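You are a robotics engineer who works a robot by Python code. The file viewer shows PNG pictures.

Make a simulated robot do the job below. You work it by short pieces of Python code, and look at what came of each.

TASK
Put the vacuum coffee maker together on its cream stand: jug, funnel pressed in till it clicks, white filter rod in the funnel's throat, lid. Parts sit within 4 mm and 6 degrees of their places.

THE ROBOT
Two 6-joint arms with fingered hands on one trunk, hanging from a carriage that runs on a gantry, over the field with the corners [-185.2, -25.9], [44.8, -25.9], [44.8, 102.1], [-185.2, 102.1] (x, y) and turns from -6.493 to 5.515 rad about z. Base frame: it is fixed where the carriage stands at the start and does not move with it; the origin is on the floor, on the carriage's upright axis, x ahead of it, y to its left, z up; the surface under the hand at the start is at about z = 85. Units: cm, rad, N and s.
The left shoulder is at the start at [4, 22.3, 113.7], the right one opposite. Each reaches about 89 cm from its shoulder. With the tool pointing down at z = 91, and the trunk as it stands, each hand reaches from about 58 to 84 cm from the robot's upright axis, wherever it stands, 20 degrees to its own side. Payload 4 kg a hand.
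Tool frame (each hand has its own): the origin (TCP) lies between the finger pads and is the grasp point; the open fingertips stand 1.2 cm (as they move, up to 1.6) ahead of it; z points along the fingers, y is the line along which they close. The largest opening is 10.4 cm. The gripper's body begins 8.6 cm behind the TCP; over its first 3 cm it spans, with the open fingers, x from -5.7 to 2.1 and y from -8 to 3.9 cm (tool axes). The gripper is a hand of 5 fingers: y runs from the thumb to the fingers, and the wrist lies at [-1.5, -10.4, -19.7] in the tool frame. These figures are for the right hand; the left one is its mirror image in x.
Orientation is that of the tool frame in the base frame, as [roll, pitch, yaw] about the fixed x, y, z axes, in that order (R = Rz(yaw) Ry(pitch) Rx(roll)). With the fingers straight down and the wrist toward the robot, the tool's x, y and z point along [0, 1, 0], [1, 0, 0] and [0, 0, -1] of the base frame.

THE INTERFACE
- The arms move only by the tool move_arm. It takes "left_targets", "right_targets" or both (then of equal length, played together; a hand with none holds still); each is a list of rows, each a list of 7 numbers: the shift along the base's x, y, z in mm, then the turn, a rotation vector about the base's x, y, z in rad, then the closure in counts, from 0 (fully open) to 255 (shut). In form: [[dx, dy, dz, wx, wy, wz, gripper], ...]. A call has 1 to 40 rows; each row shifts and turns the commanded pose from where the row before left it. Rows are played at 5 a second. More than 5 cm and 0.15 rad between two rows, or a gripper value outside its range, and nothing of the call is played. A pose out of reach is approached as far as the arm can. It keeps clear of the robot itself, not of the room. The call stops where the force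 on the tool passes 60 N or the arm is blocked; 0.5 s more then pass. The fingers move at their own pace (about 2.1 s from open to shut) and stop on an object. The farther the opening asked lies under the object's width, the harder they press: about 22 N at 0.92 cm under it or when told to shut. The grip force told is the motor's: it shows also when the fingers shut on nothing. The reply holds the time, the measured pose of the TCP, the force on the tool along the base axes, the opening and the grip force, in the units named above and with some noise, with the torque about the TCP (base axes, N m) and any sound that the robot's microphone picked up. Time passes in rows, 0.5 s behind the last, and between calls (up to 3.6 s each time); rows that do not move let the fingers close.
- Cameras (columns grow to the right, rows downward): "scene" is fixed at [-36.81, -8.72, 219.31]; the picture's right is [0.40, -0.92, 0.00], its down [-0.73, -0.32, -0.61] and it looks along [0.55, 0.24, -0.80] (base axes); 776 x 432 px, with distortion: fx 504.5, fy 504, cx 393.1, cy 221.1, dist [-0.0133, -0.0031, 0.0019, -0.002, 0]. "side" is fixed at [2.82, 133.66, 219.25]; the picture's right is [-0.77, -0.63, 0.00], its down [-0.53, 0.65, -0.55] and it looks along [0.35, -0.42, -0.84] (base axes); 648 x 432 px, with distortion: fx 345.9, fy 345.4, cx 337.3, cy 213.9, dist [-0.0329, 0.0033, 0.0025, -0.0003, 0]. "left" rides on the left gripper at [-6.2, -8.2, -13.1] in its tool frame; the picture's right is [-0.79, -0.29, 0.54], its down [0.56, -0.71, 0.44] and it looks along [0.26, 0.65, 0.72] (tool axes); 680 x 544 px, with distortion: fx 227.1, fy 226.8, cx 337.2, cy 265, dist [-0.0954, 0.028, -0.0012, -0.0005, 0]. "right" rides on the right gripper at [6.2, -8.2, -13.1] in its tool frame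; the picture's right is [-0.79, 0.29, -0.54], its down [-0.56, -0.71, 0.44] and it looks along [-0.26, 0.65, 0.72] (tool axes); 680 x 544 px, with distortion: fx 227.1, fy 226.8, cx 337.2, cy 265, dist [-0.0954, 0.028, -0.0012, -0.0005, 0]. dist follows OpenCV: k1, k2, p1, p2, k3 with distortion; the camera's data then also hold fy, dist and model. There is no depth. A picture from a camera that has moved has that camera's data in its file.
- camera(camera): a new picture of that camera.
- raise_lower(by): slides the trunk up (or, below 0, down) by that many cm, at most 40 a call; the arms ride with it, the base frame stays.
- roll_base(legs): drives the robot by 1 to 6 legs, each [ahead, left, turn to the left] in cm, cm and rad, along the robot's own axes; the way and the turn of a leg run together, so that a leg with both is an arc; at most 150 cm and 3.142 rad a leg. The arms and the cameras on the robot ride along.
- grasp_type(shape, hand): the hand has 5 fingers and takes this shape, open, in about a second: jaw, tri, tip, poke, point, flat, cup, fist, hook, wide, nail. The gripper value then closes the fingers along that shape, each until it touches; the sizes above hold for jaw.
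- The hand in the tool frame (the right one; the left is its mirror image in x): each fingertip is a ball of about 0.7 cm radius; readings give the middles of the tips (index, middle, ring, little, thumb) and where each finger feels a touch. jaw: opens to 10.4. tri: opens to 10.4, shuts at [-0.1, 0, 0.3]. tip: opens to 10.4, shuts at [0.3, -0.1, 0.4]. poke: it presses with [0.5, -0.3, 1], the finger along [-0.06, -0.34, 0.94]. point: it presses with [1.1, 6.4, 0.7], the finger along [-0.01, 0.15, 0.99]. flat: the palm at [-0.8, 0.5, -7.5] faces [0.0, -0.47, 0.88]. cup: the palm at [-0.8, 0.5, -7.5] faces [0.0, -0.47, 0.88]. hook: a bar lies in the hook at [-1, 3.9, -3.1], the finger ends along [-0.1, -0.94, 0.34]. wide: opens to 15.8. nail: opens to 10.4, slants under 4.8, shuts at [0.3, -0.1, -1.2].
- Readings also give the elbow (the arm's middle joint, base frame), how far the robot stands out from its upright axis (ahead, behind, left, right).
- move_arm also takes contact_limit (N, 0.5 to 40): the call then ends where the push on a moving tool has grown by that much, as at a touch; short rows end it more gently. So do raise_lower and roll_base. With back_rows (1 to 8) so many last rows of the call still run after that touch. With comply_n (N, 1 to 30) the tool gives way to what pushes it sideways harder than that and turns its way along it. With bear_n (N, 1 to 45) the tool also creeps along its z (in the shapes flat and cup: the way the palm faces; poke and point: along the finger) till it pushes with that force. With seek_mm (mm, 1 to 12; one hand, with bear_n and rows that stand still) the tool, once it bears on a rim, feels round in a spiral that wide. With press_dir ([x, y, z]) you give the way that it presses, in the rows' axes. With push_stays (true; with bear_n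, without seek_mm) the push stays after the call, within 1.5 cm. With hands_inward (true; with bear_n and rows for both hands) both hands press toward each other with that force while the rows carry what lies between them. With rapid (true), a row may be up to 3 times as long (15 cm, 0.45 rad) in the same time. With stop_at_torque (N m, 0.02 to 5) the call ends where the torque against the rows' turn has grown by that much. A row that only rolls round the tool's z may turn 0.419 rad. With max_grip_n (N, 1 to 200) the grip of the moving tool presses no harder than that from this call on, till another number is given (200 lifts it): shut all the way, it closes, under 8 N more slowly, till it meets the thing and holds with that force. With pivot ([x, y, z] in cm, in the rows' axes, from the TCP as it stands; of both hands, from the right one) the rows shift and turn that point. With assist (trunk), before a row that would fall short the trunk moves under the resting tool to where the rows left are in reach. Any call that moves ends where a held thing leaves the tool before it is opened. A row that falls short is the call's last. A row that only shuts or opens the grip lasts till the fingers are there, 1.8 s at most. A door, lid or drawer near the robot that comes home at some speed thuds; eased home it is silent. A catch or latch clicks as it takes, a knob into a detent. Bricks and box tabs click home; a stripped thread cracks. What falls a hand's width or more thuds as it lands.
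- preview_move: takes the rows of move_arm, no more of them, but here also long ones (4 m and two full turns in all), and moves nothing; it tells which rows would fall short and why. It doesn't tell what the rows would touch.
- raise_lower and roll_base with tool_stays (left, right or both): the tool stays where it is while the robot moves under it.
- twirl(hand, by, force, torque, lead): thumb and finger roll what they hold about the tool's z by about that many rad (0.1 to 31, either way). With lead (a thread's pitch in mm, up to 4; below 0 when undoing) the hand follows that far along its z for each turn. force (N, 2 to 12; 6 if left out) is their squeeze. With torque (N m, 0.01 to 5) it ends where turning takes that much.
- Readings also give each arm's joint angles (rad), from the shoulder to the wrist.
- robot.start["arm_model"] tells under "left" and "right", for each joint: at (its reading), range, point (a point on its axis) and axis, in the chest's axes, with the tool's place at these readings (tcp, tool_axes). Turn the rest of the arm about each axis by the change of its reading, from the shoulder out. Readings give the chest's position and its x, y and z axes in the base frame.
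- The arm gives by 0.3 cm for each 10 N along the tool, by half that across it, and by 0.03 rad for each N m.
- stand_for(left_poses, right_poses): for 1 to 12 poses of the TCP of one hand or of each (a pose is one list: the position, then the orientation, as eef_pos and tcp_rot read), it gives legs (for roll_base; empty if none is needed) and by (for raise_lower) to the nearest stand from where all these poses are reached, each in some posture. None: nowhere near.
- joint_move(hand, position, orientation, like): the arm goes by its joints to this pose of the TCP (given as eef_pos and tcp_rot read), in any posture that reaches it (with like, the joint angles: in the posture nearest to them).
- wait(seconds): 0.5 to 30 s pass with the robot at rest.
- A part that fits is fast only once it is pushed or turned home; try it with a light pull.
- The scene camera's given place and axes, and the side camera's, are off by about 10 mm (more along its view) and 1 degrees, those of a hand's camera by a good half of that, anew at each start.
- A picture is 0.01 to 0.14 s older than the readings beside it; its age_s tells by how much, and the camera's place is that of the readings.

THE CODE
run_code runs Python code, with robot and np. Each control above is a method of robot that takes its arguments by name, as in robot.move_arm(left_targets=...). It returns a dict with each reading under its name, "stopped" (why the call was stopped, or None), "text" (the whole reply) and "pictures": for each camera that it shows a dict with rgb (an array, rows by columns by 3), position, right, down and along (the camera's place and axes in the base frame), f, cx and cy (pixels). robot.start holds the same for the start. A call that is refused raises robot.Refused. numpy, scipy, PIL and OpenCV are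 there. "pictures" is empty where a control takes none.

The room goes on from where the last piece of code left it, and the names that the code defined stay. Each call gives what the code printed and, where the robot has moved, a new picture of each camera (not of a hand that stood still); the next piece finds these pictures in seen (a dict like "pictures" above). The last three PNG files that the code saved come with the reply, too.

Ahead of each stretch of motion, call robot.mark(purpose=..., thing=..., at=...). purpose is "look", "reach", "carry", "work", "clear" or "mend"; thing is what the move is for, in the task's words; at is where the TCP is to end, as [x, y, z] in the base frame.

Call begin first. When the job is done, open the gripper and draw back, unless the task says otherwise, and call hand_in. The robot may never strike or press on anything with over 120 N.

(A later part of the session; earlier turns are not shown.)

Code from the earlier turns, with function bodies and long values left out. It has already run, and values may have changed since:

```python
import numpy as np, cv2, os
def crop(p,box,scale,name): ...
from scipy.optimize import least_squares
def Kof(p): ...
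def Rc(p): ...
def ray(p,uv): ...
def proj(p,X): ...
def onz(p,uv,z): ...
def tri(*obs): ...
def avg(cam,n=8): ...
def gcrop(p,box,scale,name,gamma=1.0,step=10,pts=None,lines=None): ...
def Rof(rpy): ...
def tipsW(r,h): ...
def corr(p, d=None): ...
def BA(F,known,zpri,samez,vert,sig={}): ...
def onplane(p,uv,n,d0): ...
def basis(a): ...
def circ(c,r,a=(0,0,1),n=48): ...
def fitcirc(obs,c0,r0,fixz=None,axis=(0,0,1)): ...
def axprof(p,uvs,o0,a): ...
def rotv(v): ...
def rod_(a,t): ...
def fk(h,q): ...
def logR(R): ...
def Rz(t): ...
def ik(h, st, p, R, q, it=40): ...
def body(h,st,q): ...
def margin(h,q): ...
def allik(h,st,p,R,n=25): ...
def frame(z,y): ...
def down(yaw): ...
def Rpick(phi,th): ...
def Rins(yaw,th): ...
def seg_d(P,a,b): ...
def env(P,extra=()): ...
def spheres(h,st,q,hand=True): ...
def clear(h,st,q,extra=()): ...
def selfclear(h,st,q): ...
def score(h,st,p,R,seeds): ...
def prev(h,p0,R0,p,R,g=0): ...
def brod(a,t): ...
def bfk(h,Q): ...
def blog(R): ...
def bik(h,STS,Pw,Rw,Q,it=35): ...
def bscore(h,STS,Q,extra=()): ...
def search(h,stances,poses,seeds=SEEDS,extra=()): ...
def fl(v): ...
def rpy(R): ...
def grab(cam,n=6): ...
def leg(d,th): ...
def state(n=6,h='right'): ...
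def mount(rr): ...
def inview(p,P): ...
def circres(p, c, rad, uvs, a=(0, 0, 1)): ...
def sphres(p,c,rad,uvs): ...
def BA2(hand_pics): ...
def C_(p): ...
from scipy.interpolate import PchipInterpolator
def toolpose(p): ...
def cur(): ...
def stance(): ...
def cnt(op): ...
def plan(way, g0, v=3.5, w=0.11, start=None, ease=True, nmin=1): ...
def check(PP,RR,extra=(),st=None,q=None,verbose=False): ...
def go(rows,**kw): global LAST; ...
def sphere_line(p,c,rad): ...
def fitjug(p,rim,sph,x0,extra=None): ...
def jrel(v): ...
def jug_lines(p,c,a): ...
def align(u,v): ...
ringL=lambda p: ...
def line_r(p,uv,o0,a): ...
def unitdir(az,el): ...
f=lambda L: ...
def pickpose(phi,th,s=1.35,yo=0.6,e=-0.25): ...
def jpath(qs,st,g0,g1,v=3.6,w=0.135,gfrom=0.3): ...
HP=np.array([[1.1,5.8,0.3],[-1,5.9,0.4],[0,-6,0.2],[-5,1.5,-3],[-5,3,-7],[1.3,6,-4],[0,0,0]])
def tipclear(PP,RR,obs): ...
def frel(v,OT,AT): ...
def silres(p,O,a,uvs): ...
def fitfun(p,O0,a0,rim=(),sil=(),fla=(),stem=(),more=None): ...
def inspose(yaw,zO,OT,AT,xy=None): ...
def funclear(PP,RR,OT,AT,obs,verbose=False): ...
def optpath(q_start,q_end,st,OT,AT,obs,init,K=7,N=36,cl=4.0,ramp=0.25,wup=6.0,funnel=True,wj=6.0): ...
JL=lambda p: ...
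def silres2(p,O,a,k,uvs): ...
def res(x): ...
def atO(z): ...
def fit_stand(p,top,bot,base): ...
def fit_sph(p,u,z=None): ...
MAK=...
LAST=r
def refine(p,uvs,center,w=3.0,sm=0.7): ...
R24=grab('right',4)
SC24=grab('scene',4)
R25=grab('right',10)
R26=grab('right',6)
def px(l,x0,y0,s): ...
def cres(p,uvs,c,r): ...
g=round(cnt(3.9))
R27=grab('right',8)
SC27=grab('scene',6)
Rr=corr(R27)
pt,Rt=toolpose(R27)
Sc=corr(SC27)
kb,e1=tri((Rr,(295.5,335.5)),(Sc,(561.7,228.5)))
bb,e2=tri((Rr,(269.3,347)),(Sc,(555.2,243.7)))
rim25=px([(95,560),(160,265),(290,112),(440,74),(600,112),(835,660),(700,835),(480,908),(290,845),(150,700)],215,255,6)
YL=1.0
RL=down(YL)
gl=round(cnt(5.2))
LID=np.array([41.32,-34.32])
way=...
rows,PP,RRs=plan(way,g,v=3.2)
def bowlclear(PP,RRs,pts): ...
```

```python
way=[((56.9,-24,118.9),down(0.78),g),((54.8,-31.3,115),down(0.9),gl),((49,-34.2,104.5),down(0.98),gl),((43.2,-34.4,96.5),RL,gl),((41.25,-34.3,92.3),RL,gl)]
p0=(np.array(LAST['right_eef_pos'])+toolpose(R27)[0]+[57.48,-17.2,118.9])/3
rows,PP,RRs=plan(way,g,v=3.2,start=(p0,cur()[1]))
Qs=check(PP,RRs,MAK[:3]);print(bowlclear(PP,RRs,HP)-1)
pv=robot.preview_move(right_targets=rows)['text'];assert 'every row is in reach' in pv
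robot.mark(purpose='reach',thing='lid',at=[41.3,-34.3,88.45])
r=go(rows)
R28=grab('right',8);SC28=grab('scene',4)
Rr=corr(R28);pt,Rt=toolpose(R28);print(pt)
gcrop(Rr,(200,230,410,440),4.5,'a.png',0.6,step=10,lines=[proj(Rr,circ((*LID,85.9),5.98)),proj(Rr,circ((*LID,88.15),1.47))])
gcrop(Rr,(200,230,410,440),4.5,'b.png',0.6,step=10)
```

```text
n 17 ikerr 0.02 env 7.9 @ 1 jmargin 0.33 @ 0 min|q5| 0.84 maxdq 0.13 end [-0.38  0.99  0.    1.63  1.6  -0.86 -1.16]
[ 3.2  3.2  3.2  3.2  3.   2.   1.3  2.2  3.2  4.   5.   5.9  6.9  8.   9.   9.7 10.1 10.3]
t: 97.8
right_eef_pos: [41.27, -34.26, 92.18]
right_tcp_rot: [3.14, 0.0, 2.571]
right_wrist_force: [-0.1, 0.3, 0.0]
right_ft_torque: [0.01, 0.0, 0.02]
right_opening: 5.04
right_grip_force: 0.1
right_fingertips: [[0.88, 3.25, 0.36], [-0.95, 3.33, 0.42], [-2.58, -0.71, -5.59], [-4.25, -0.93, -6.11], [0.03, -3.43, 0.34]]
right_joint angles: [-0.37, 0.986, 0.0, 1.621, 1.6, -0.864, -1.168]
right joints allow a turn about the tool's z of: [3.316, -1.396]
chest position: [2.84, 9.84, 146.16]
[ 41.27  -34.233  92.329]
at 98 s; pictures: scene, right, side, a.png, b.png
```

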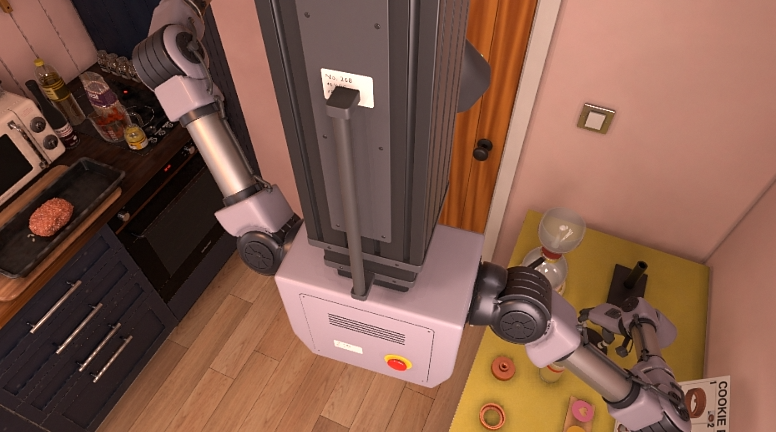

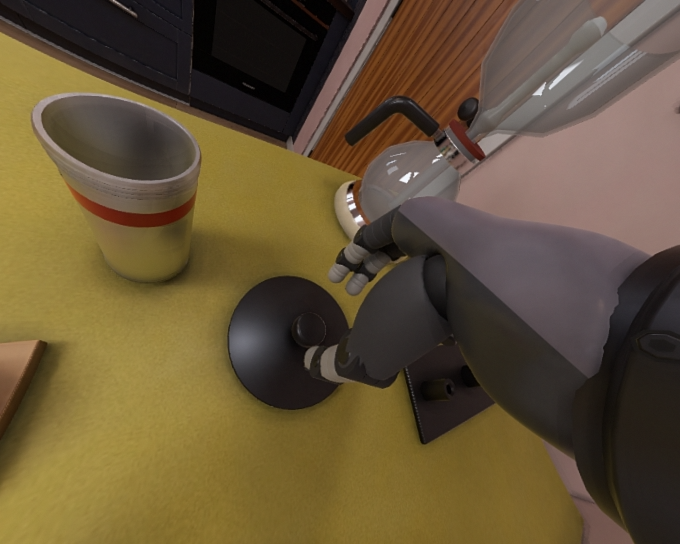

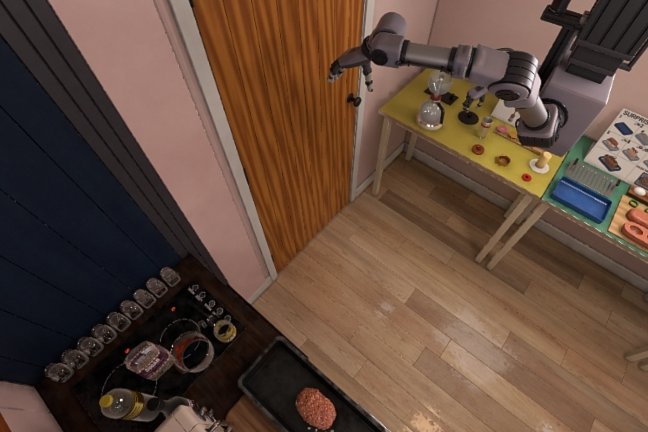

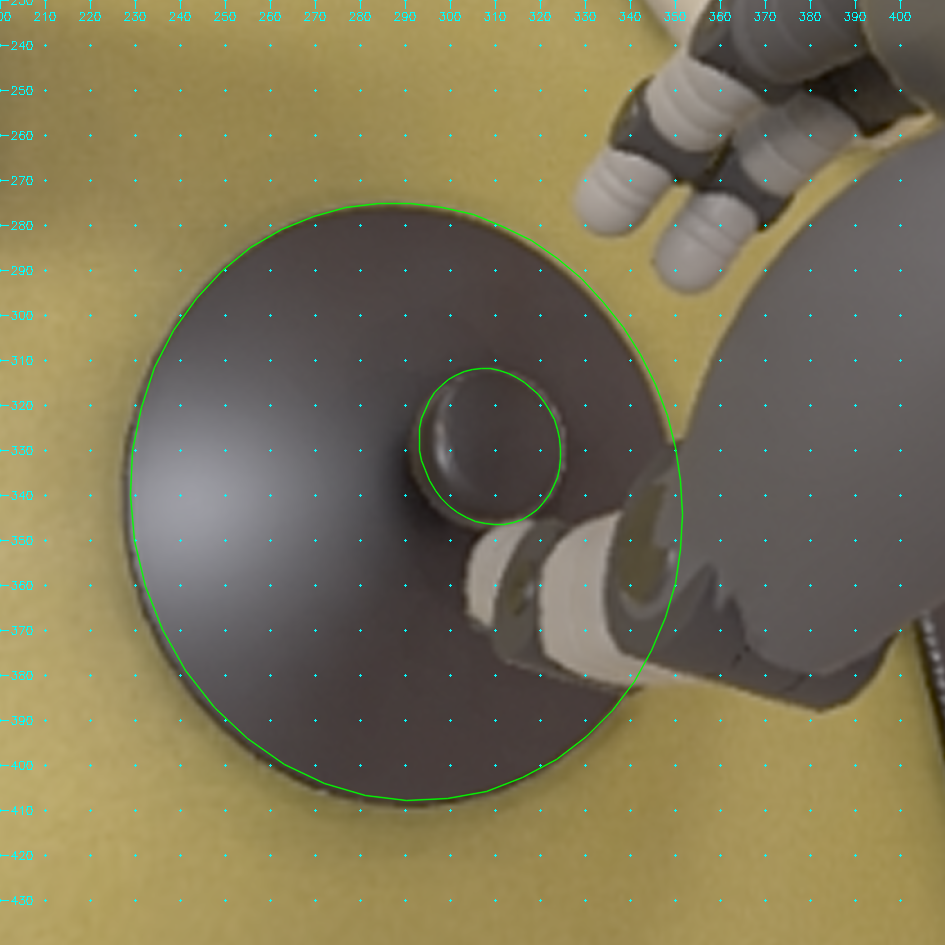

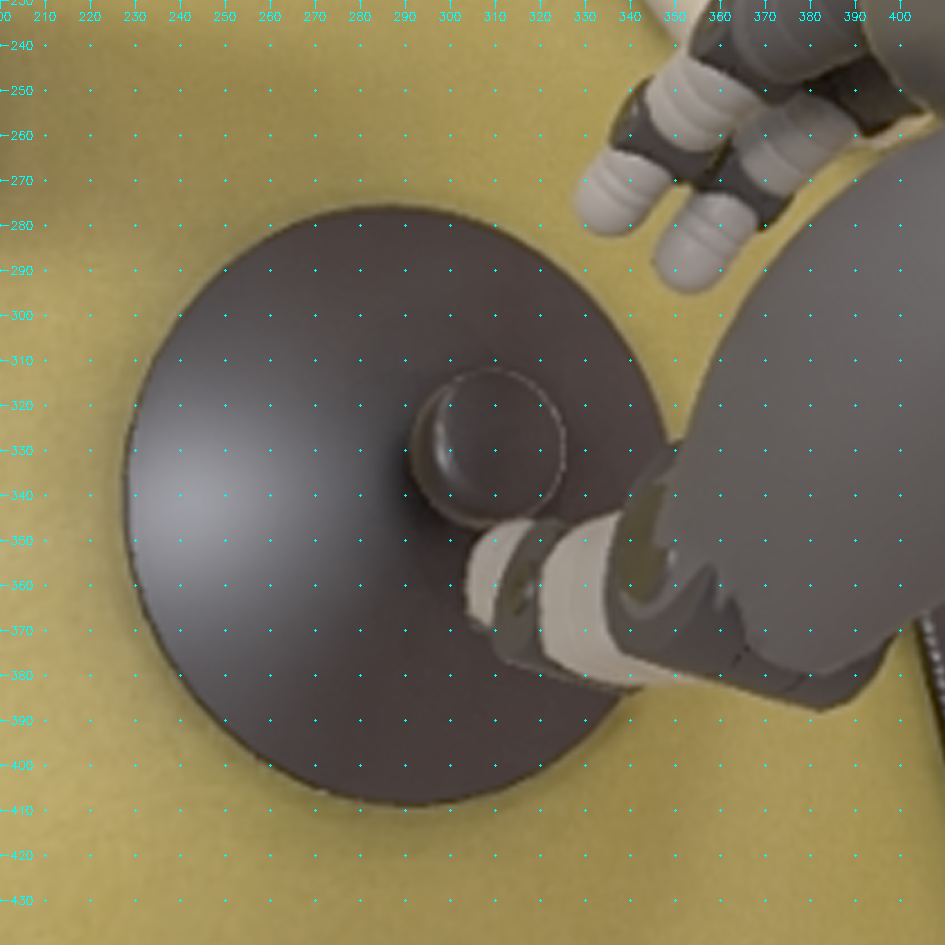

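```python
rim28=px([(123,480),(165,325),(260,237),(390,203),(530,243),(640,365),(600,720),(410,807),(260,760),(160,645)],200,230,4.5)
print(fitcirc([(Rr,rim28)],(41.3,-34.3,85.9),5.98,fixz=85.9))
gcrop(Rr,(440,0,680,190),4,'c.png',0.9,step=20,lines=[proj(Rr,np.array([(57.4,-17.2,z) for z in np.linspace(100,114.3,10)]))])
rows=[[0,-0.2,-6,0,0,0,gl],[0,-0.3,-11,0,0,0,gl],[0,-0.3,-11,0,0,0,gl],[0,-0.2,-7,0,0,0,gl+8],[0,0,-3.5,0,0,0,gl+16],[0,0,0,0,0,0,255],[0,0,0,0,0,0,255],[0,0,0,0,0,0,255]]
r=go(rows,max_grip_n=13)
R29=grab('right',8)
Rr=corr(R29);pt,Rt=toolpose(R29);print(pt)
gcrop(Rr,(210,220,420,430),4.5,'a.png',0.6,step=10,lines=[proj(Rr,circ((*LID,85.9),5.98)),proj(Rr,circ((*LID,88.15),1.47))])
```

```text
(array([ 41.18, -34.35,  85.9 ,   5.99]), np.float64(0.34))
t: 101.2
right_eef_pos: [41.04, -34.45, 88.63]
right_tcp_rot: [3.14, 0.0, 2.569]
right_wrist_force: [-0.3, -1.1, 0.5]
right_mean force: [-0.22, -0.01, 0.08]
right_ft_torque: [0.05, 0.02, -0.03]
right_opening: 2.02
right_grip_force: 13.1
right_fingertips: [[0.7, 1.67, 0.38], [-1.0, 1.75, 0.46], [-2.53, -0.71, -6.4], [-4.13, -0.89, -6.71], [0.07, -1.82, 0.25]]
right_touch: [[0.53, 1.26, 0.46], [-0.83, 1.29, 0.37], -, -, [-0.01, -1.29, 0.27]]
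right_joint angles: [-0.283, 0.859, 0.0, 1.491, 1.534, -0.934, -1.264]
right joints allow a turn about the tool's z of: [3.84, -1.745]
chest position: [2.84, 9.84, 146.16]
[ 41.219 -34.285  88.515]
at 101 s; pictures: scene, right, side, c.png, a.png
```

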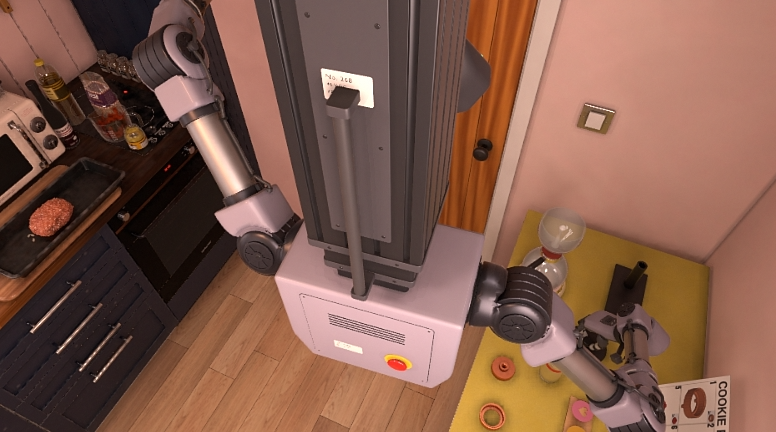

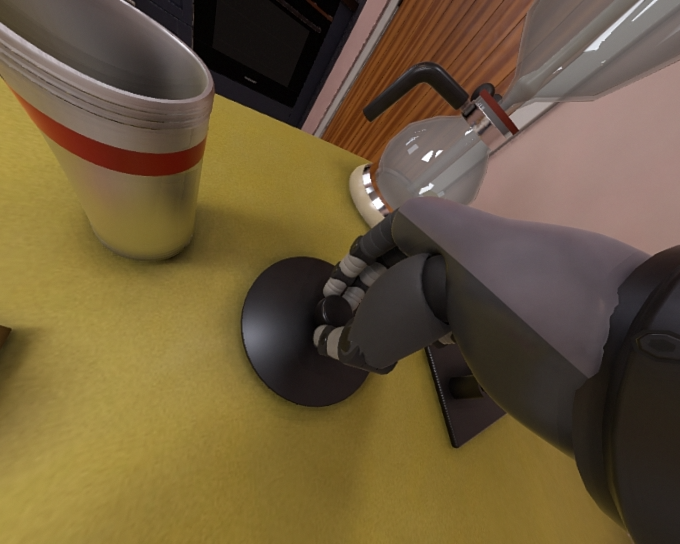

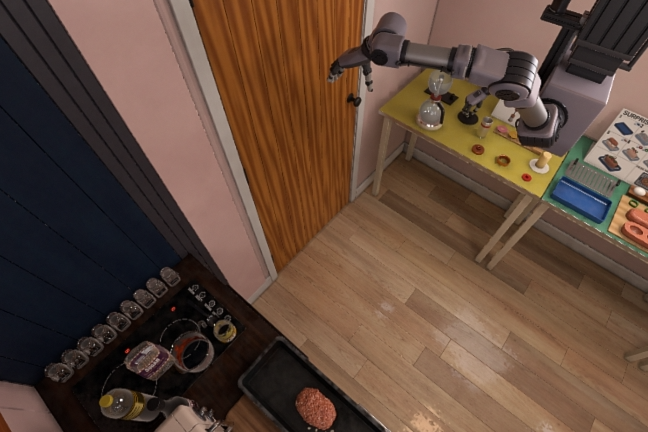

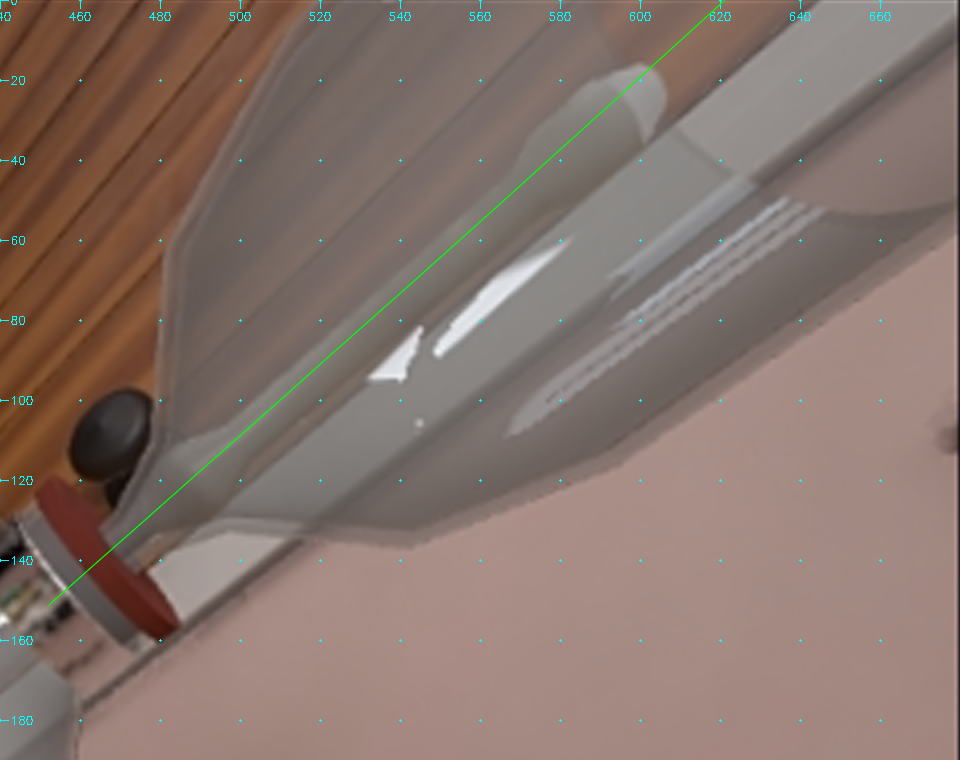

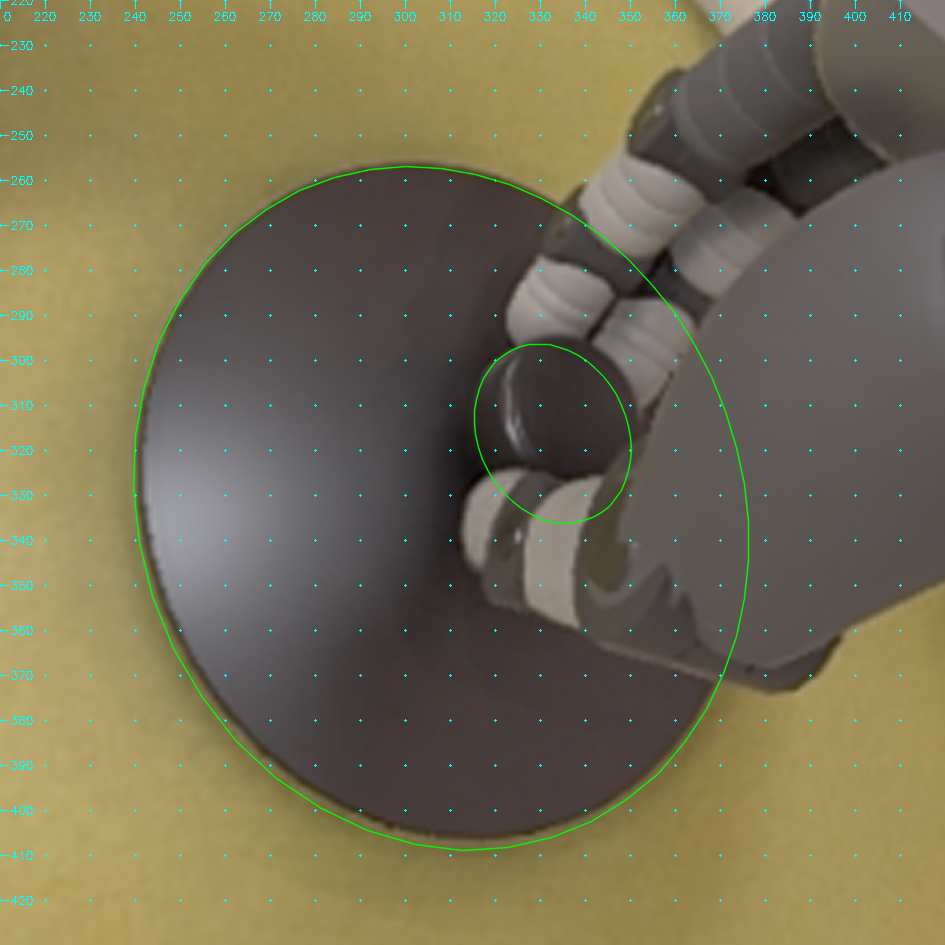

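```python
p0=np.array([41.2,-34.35,88.5])
way=[((41.3,-34.35,91.5),RL,255),((44.5,-34.4,98),RL,255),((50,-34.2,106),RL,255),((54.5,-32.5,115),RL,255),((56.4,-28.5,120.5),RL,255),((57.2,-22.5,121.8),RL,255),((57.25,-17.9,121.2),RL,255),((57.25,-17.3,120.0),RL,255)]
rows,PP,RRs=plan(way,255,v=3.0,start=(p0,cur()[1]))
Qs=check(PP,RRs,MAK[:3],verbose=True)
LP=np.vstack([circ((0,0,3.5),5.6,n=24),circ((0,0,2.7),6.0,n=24),[[0,0,3.5]]])
print(bowlclear(PP,RRs,LP))
pv=robot.preview_move(right_targets=rows)['text'];print(pv);assert 'every row is in reach' in pv and bowlclear(PP,RRs,LP).min()>1.5
robot.mark(purpose='carry',thing='lid',at=[57.3,-17.25,117.1])
r=go(rows)
R30=grab('right',10);SC30=grab('scene',8);SD30=grab('side',6)
Rr=corr(R30);pt,Rt=toolpose(R30);print(pt)
gcrop(Rr,(190,220,420,440),4.4,'a.png',0.7,step=10)
gcrop(corr(SC30),(515,170,625,290),7,'b.png',0.8,step=10)
```

```text
n 21 ikerr 0.02 env 7.0 @ 0 jmargin 0.27 @ 20 min|q5| 0.85 maxdq 0.1 end [ 0.43  0.63  0.    1.97  1.14 -1.73 -0.42]
   [ 41.2 -34.4  88.5] [-0.28  0.86  0.    1.49  1.53 -0.93 -1.26] 7.0
   [ 41.2 -34.4  89.2] [-0.3   0.88  0.    1.52  1.54 -0.92 -1.24] 7.3
   [ 41.2 -34.4  90.5] [-0.33  0.93  0.    1.56  1.57 -0.9  -1.21] 8.0
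   [ 41.4 -34.4  92.4] [-0.37  0.99  0.    1.62  1.6  -0.87 -1.16] 8.9
   [ 42.5 -34.4  94.8] [-0.38  1.06  0.    1.67  1.64 -0.85 -1.11] 10.2
   [ 44.1 -34.4  97.3] [-0.36  1.11  0.    1.69  1.66 -0.86 -1.06] 11.8
   [ 45.5 -34.4  99.6] [-0.33  1.16  0.    1.71  1.68 -0.88 -1.02] 11.4
   [ 47.2 -34.3 101.9] [-0.28  1.18  0.    1.72  1.68 -0.92 -0.98] 10.3
   [ 48.8 -34.3 104.2] [-0.21  1.18  0.    1.72  1.67 -0.98 -0.94] 9.5
   [ 50.3 -34.2 106.5] [-0.14  1.19  0.    1.72  1.66 -1.04 -0.9 ] 9.2
   [ 51.6 -33.9 109. ] [-0.07  1.18  0.    1.72  1.65 -1.1  -0.86] 9.2
   [ 52.9 -33.5 111.5] [ 0.01  1.17  0.    1.73  1.63 -1.18 -0.81] 9.5
   [ 54.  -32.8 113.9] [ 0.1   1.15  0.    1.73  1.61 -1.25 -0.77] 10.2
   [ 55.  -32.  116.3] [ 0.17  1.13  0.    1.75  1.58 -1.33 -0.72] 11.0
   [ 55.8 -30.4 118.8] [ 0.26  1.09  0.    1.78  1.54 -1.41 -0.65] 11.8
   [ 56.4 -28.5 120.5] [ 0.33  1.03  0.    1.81  1.49 -1.48 -0.58] 12.2
   [ 56.9 -26.  121.3] [ 0.38  0.95  0.    1.85  1.42 -1.55 -0.52] 11.8
   [ 57.2 -23.1 121.8] [ 0.42  0.85  0.    1.9   1.34 -1.62 -0.46] 11.4
   [ 57.2 -20.3 121.7] [ 0.44  0.75  0.    1.94  1.26 -1.68 -0.42] 10.8
   [ 57.2 -18.3 121.4] [ 0.45  0.68  0.    1.96  1.19 -1.73 -0.41] 10.4
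   [ 57.2 -17.6 120.7] [ 0.44  0.64  0.    1.97  1.16 -1.74 -0.41] 9.8
   [ 57.2 -17.3 120. ] [ 0.43  0.63  0.    1.97  1.14 -1.73 -0.42] 9.0
[11.4 11.4 11.3 11.2 10.6  9.6  8.7  7.8  6.9  6.2  5.5  4.7  3.8  2.8  1.8  2.6  3.5  3.9  3.8  3.5  2.9  2.2]
every row is in reach
right fingertips at the last pose, as now bent (base frame): [[57.6, -15.5, 119.6], [59.0, -16.4, 119.6], [59.1, -19.2, 126.4], [60.3, -20.3, 126.8], [56.3, -18.8, 119.7]]
t: 105.9
right_eef_pos: [57.23, -17.32, 120.06]
right_tcp_rot: [3.14, 0.0, 2.571]
right_wrist_force: [0.1, -0.3, -1.0]
right_ft_torque: [0.01, -0.01, 0.01]
right_opening: 2.05
right_grip_force: 12.5
right_fingertips: [[0.7, 1.67, 0.38], [-1.0, 1.75, 0.46], [-2.62, -0.47, -6.46], [-4.26, -0.81, -6.95], [0.07, -1.82, 0.25]]
right_touch: [[0.39, 1.38, 0.36], [-0.75, 1.3, 0.38], -, -, [-0.02, -1.29, 0.29]]
right_joint angles: [0.433, 0.63, 0.0, 1.967, 1.141, -1.73, -0.417]
right joints allow a turn about the tool's z of: [2.269, -0.524]
chest position: [2.84, 9.84, 146.16]
[ 57.154 -17.438 120.128]
at 106 s; pictures: scene, right, side, a.png, b.png
```

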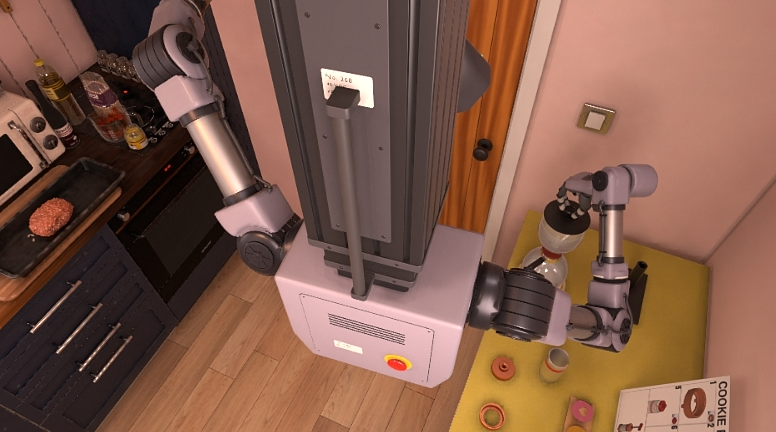

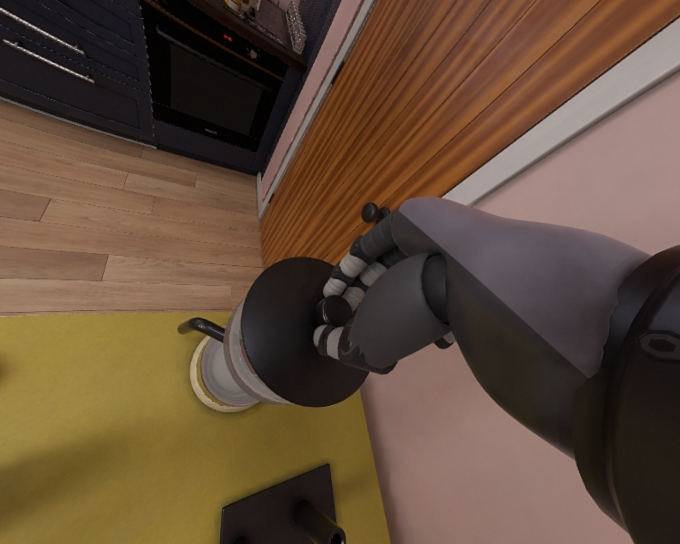

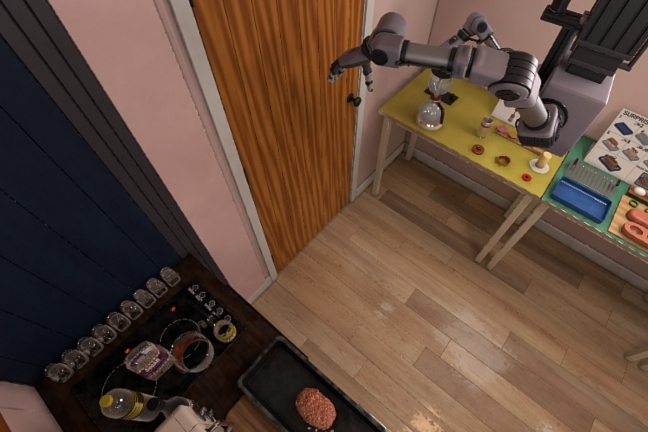

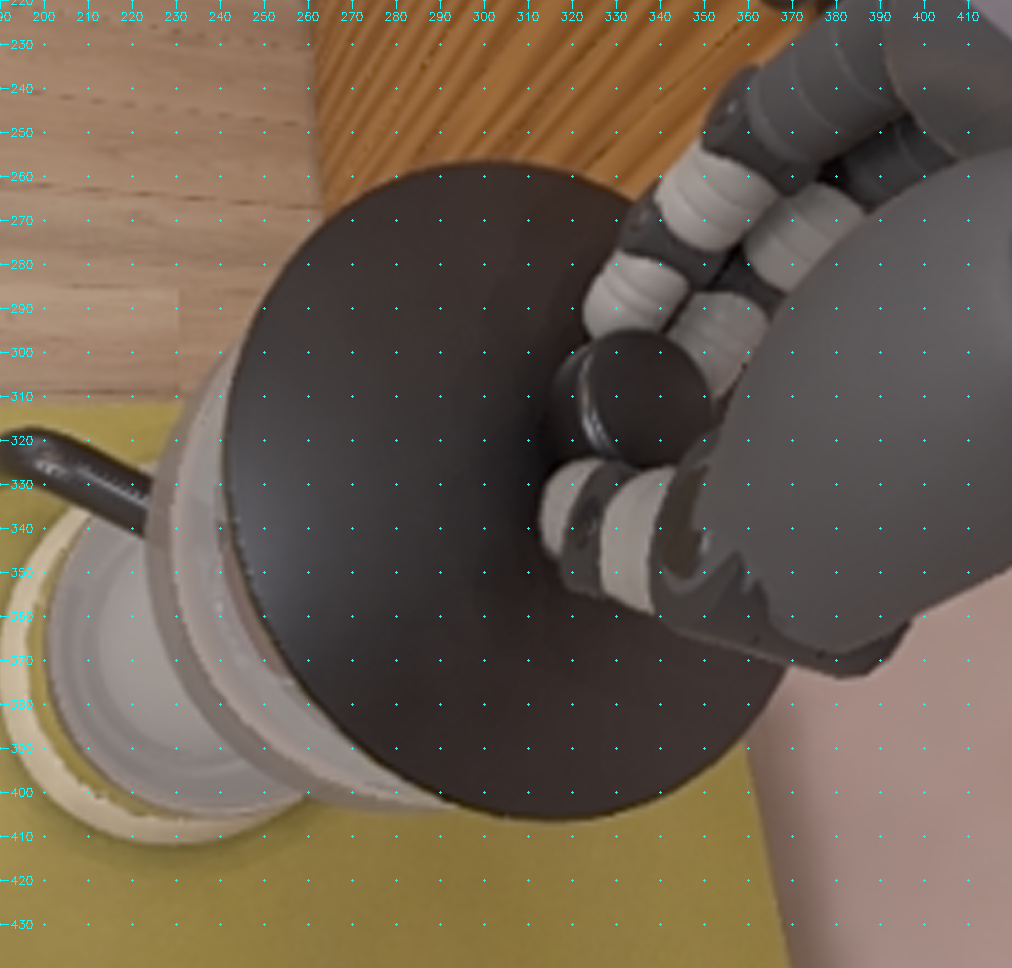

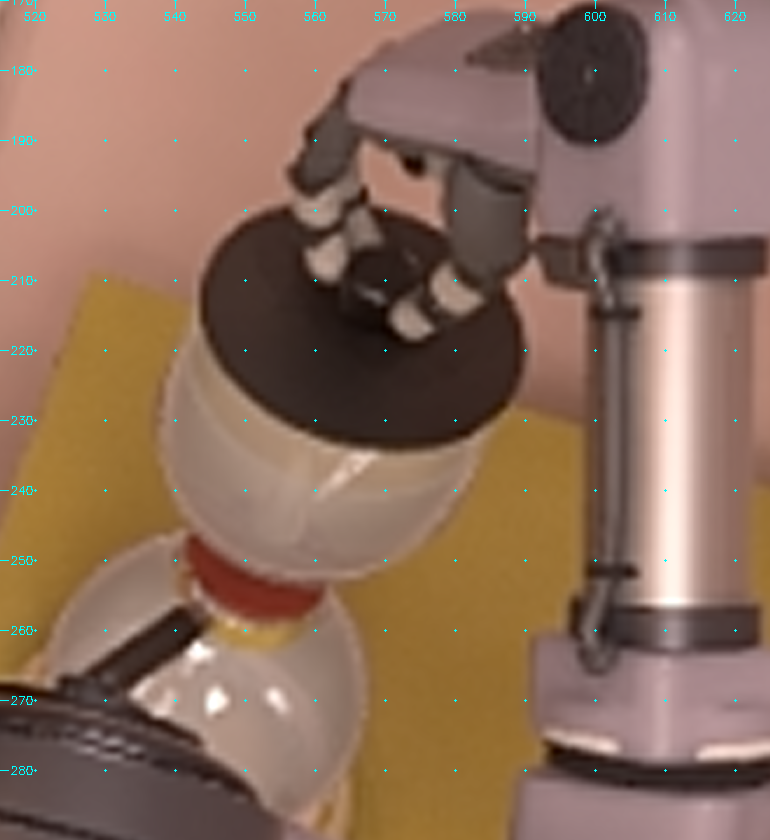

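```python
lid30=px([(222,465),(250,310),(345,199),(490,159),(620,197),(770,690),(690,778),(555,821),(430,793),(320,712),(255,610)],190,220,4.4)
zl=pt[2]-2.62
print('lid',fitcirc([(Rr,lid30)],(57.3,-17.3,zl),5.98,fixz=zl))
o=least_squares(lambda x:cres(Rr,lid30,x,5.98),[57.3,-17.3,zl]);print('lid r fixed',o.x.round(2),np.sqrt(np.mean(o.fun**2)).round(2),(Rt.T@(o.x-pt)).round(2))
# funnel: surface-of-revolution silhouette
prof=[(4.45,4.7),(6,5.55),(8,6.12),(10,6.05),(12.1,5.9)]
def fl_lines(P_,c): return [proj(P_,circ((c[0],c[1],102.2+s),r)) for s,r in [(8,6.12),(12.1,5.9)]]
gcrop(Rr,(210,280,320,420),7,'a.png',1.0,step=10,lines=fl_lines(Rr,(57.25,-17.25)))
gcrop(corr(R25),(210,255,370,420),6,'b.png',1.0,step=10,lines=fl_lines(corr(R25),(57.25,-17.25)))
Sc=corr(SC30)
lidS=px([(199,298),(222,235),(285,206),(410,219),(510,300),(525,355),(490,422),(400,451),(300,425),(230,365)],515,170,7)
o=least_squares(lambda x:cres(Sc,lidS,(x[0],x[1],zl),x[2]),[57.3,-17.3,6]);print('lid scene',o.x.round(2),np.sqrt(np.mean(o.fun**2)).round(2))
gcrop(corr(SC24),(530,200,595,262),14,'c.png',1.0,step=5,lines=fl_lines(Sc,(57.1,-17.25)))
```

```text
lid (array([ 57.23, -17.36, 117.51,   5.93]), np.float64(0.46))
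lid r fixed [ 57.31 -17.33 117.37] 0.48 [-0.07  0.17  2.76]
lid scene [ 57.24 -17.2    5.93] 0.35
at 106 s; pictures: a.png, b.png, c.png
```

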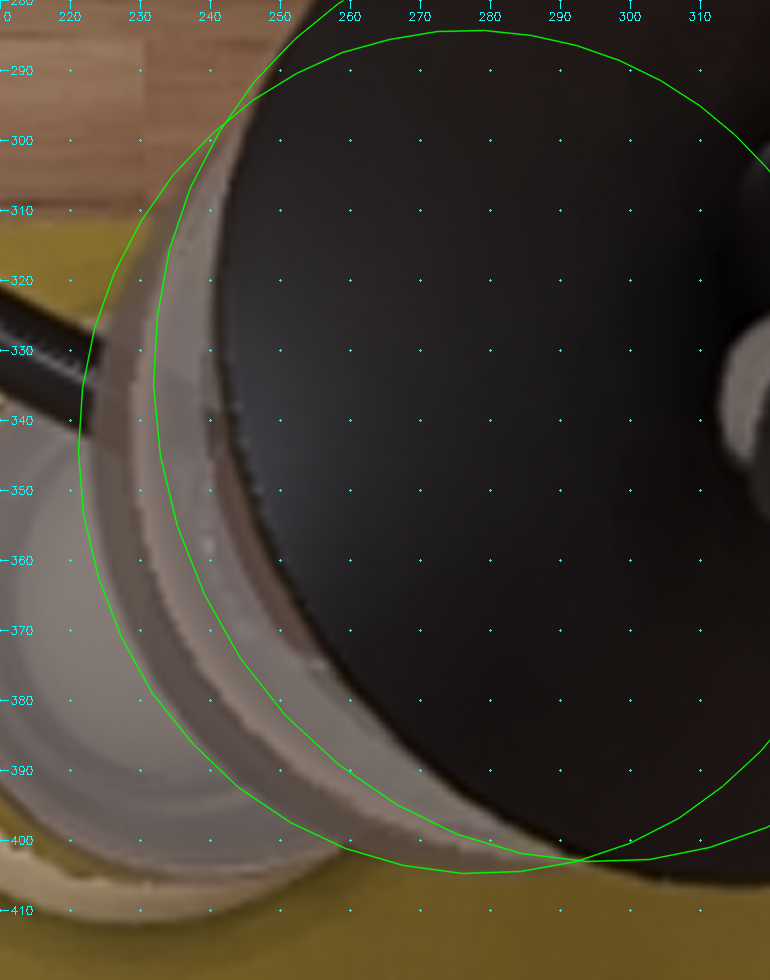

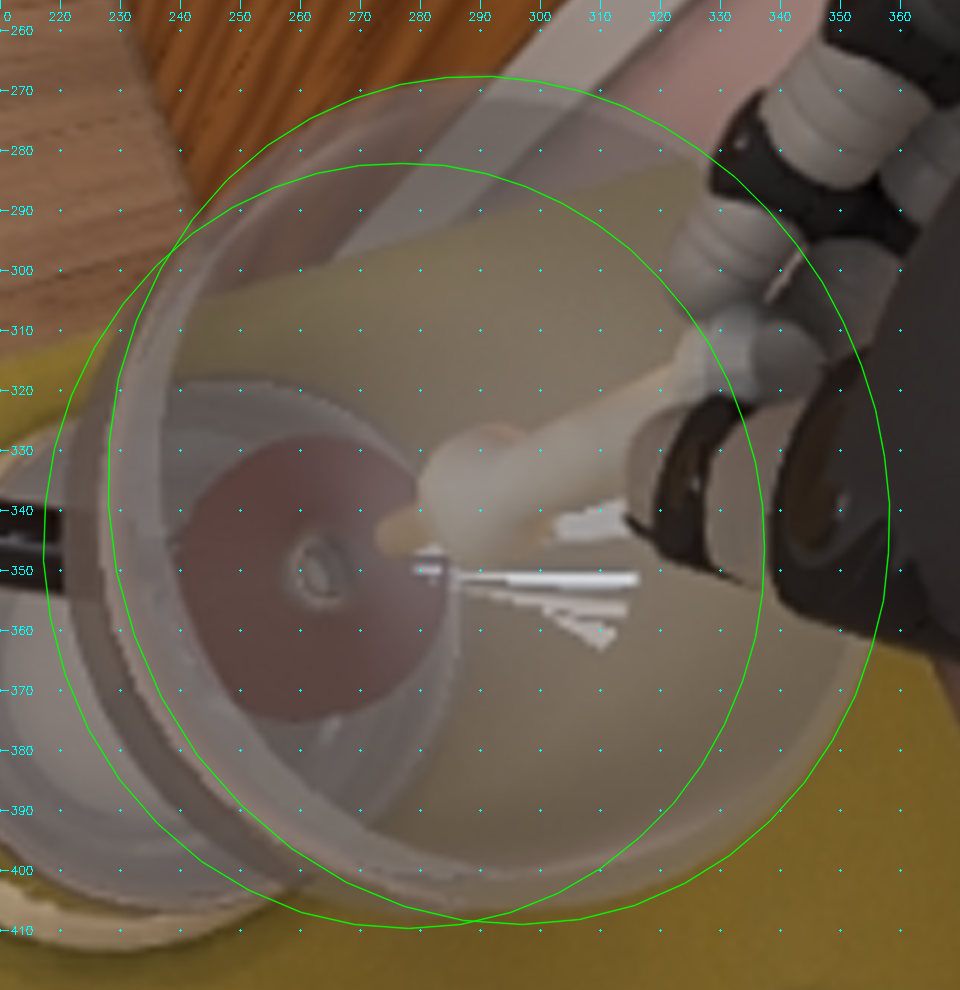

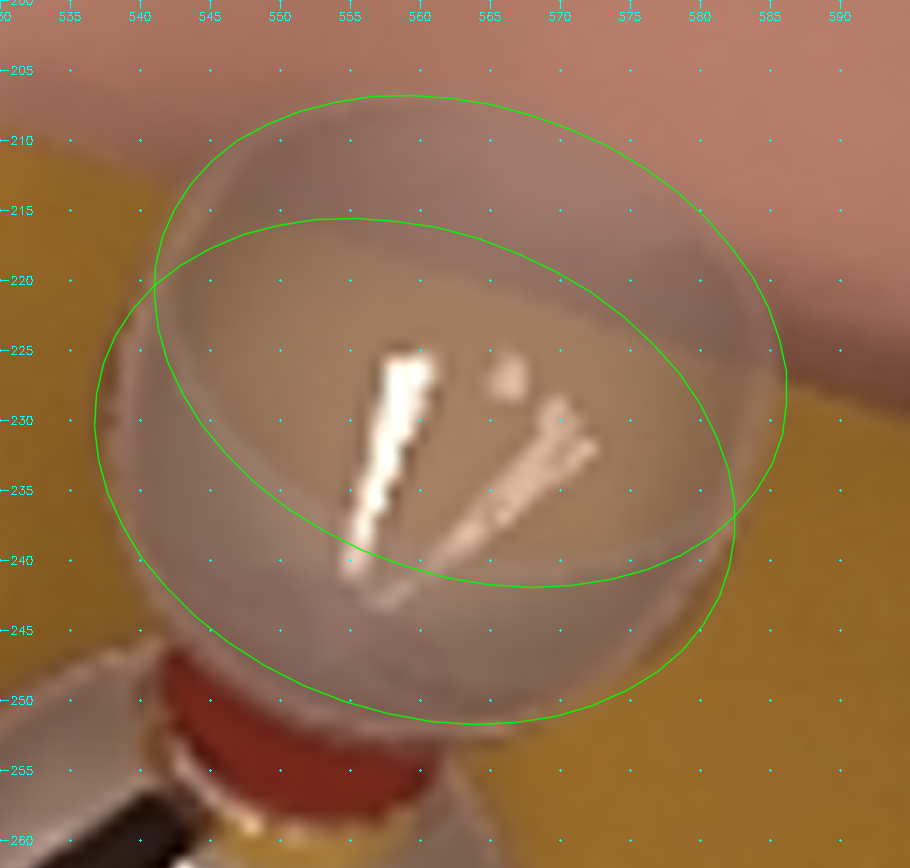

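```python
from scipy.ndimage import gaussian_filter
def enh(P_,box,sc,name,lines=None):
    f=P_['f32'].astype(float);gl_=f.mean(2);h=gl_-gaussian_filter(gl_,3);q=dict(P_);q['f32']=np.clip(f*1.1+5*h[...,None],0,255)
    gcrop(q,box,sc,name,1.0,step=10,lines=lines)
enh(corr(R27),(215,255,375,415),6,'a.png')
enh(corr(R24),(160,60,300,200),7,'b.png')
enh(corr(SC24),(530,200,595,262),14,'c.png')
```

```text
at 106 s; pictures: a.png, b.png, c.png
```

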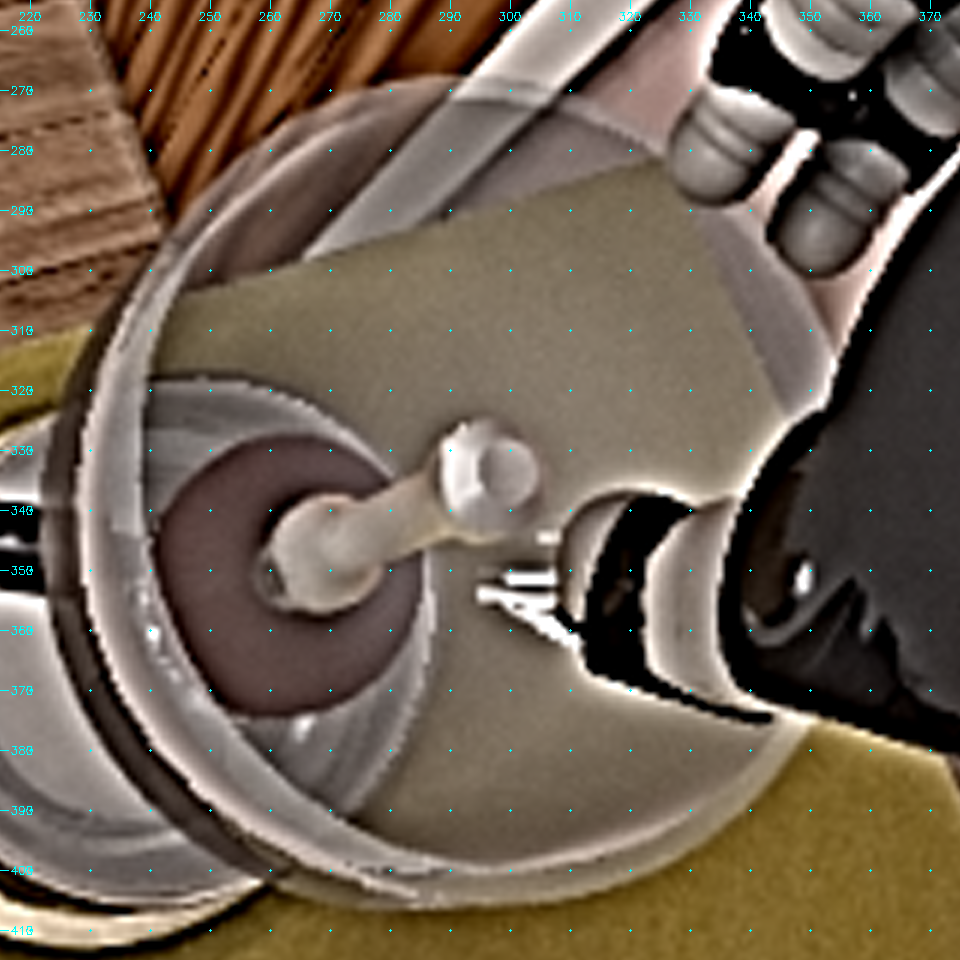

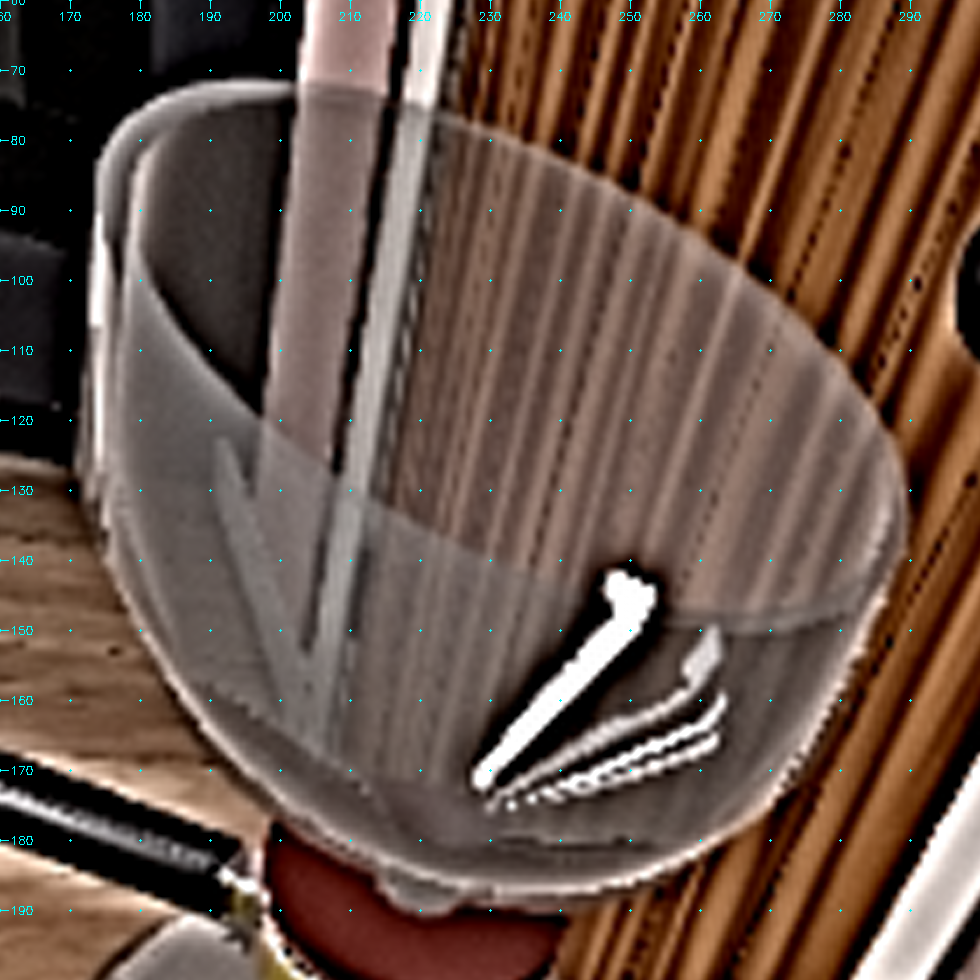

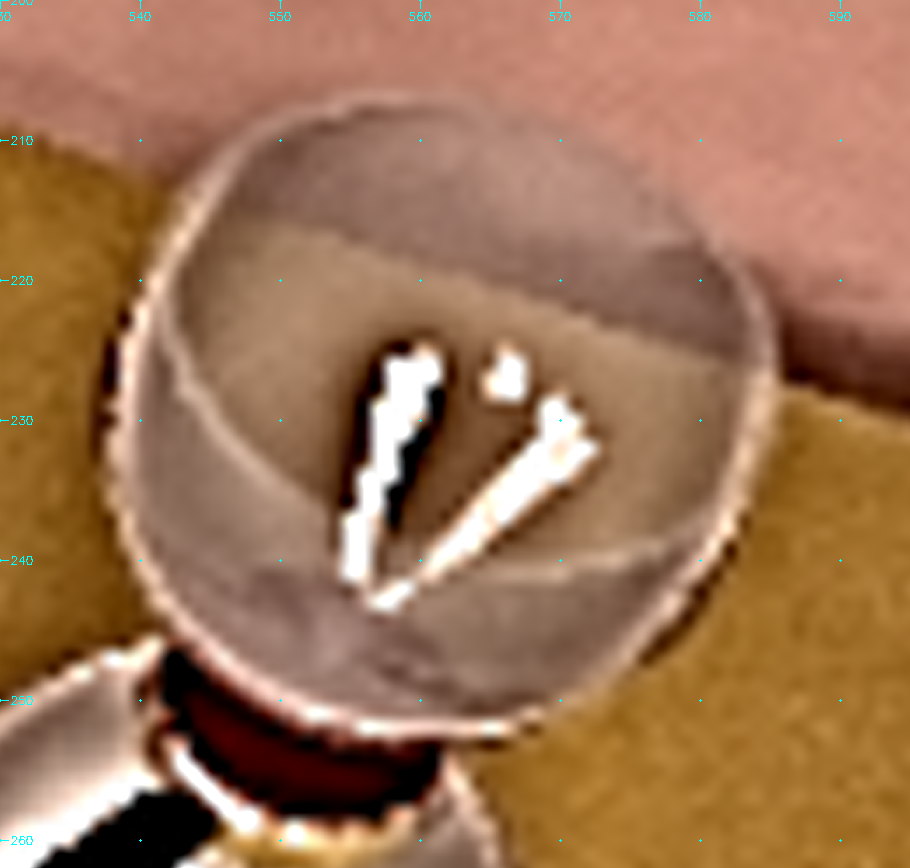

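```python
in27=px([(141,450),(152,360),(180,290),(240,200),(360,117),(480,99),(152,570),(190,665),(260,765),(350,835),(490,870),(630,845),(750,745)],215,255,6)
out27=px([(530,85),(600,112),(660,148),(780,265),(830,350),(810,730),(740,810),(640,875)],215,255,6)
in24=px([(140,255),(175,330),(260,412),(370,500),(480,552),(690,612),(780,615),(860,590)],160,60,7)
out24=px([(150,103),(240,78),(430,108),(620,186),(780,290),(870,390),(907,490)],160,60,7)
inS=px([(175,290),(190,365),(240,440),(320,500),(520,566),(640,548),(700,520)],530,200,14)
outS=px([(300,108),(400,90),(500,104),(620,155),(710,230),(765,305)],530,200,14)
for nm,P_,i_,o_ in [('27',corr(R27),in27,out27),('24',corr(R24),in24,out24),('scene',corr(SC24),inS,outS)]:
    o=least_squares(lambda x:cres(P_,i_,(x[0],x[1],114.3),x[2])+cres(P_,o_,(x[0],x[1],114.3),x[3])+[(x[3]-x[2]-0.35)*5],[57.3,-17.2,5.4,5.8]);print(nm,o.x.round(2),np.sqrt(np.mean(o.fun**2)).round(2))
o=least_squares(lambda x:sum([cres(P_,i_,x[:3],x[3])+cres(P_,o_,x[:3],x[4]) for P_,i_,o_ in [(corr(R27),in27,out27),(corr(R24),in24,out24),(corr(SC24),inS,outS)]],[]),[57.3,-17.2,114.3,5.4,5.8]);print(o.x.round(2),np.sqrt(np.mean(o.fun**2)).round(2))
# silhouette of the bowl, in R27 vs now
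def sil(P_,c,pts_):
    out=[]
    S=np.linspace(5,12.1,30);Rr_=PchipInterpolator([4.45,6,8,10,12.1],[4.7,5.5,5.95,5.95,5.75])(S)
    for uv in pts_:
        o_,d_=ray(P_,uv);t=(102.2+S-o_[2])/d_[2];X=o_+t[:,None]*d_
        out.append((np.linalg.norm(X[:,:2]-c,axis=1)-Rr_).min())
    return np.array(out)
s27=px([(130,285),(75,375),(45,510),(60,630),(115,740),(200,835),(300,890),(420,910)],215,255,6)
s30=px([(215,150),(150,230),(104,340),(93,440),(120,590),(190,710),(290,805),(400,850),(520,865)],210,280,7)
for P_,s_ in [(corr(R27),s27),(corr(R30),s30)]:
    o=least_squares(lambda x:sil(P_,x,s_),[57.3,-17.2]);print(o.x.round(2),o.fun.round(2))
print(toolpose(R27)[0],toolpose(R30)[0])
```

```text
27 [ 57.35 -17.36   5.37   5.77] 0.61
24 [ 57.62 -17.61   5.53   5.81] 0.45
scene [ 57.19 -17.23   5.51   5.84] 0.19
[ 57.57 -17.35 114.09   5.5    5.83] 0.83
[ 57.51 -17.33] [ 0.01  0.05  0.02 -0.02 -0.09 -0.02  0.04  0.06]
[ 57.31 -17.27] [-0.08  0.06  0.06  0.02 -0.03 -0.06  0.01  0.01  0.03]
[ 57.586 -17.376 118.931] [ 57.154 -17.438 120.128]
at 106 s; pictures: none, as the robot has not moved
```

```python
rows=[[-0.4,0.1,-5,0,0,0,255],[-0.4,0.1,-5,0,0,0,255],[0,0,-5,0,0,0,255],[0,0,-4,0,0,0,255]]+[[0,0,-2.5,0,0,0,255]]*2+[[0,0,-1.5,0,0,0,255]]*9
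print(120.08+sum(r[2] for r in rows)/10)
r=go(rows,contact_limit=4.0)
R31=grab('right',8);SC31=grab('scene',8);SD31=grab('side',6)
Rr=corr(R31);pt,Rt=toolpose(R31);print(pt)
gcrop(Rr,(190,220,420,440),4.4,'a.png',0.7,step=10)
gcrop(corr(SC31),(515,170,625,290),7,'b.png',0.8,step=10)
```

```text
116.33
t: 108.8
right_eef_pos: [57.18, -17.23, 117.15]
right_tcp_rot: [3.14, 0.0, 2.571]
right_wrist_force: [0.3, 0.2, 1.7]
right_ft_torque: [-0.01, 0.0, -0.02]
right_opening: 2.08
right_grip_force: 13.1
right_fingertips: [[0.7, 1.67, 0.38], [-1.0, 1.75, 0.46], [-2.62, -0.47, -6.46], [-4.26, -0.72, -7.03], [0.07, -1.82, 0.25]]
right_touch: [[0.46, 1.32, 0.33], [-0.75, 1.32, 0.36], -, -, [0.05, -1.3, 0.37]]
right_joint angles: [0.379, 0.604, 0.0, 1.944, 1.096, -1.682, -0.471]
right joints allow a turn about the tool's z of: [2.443, -0.524]
chest position: [2.84, 9.84, 146.16]
stopped in row 12 (right hand): the force on the tool changed by as much as was asked; the commanded pose now lies on the row's line, as far along as the tool got
[ 57.266 -17.264 117.236]
at 109 s; pictures: scene, right, side, a.png, b.png
```

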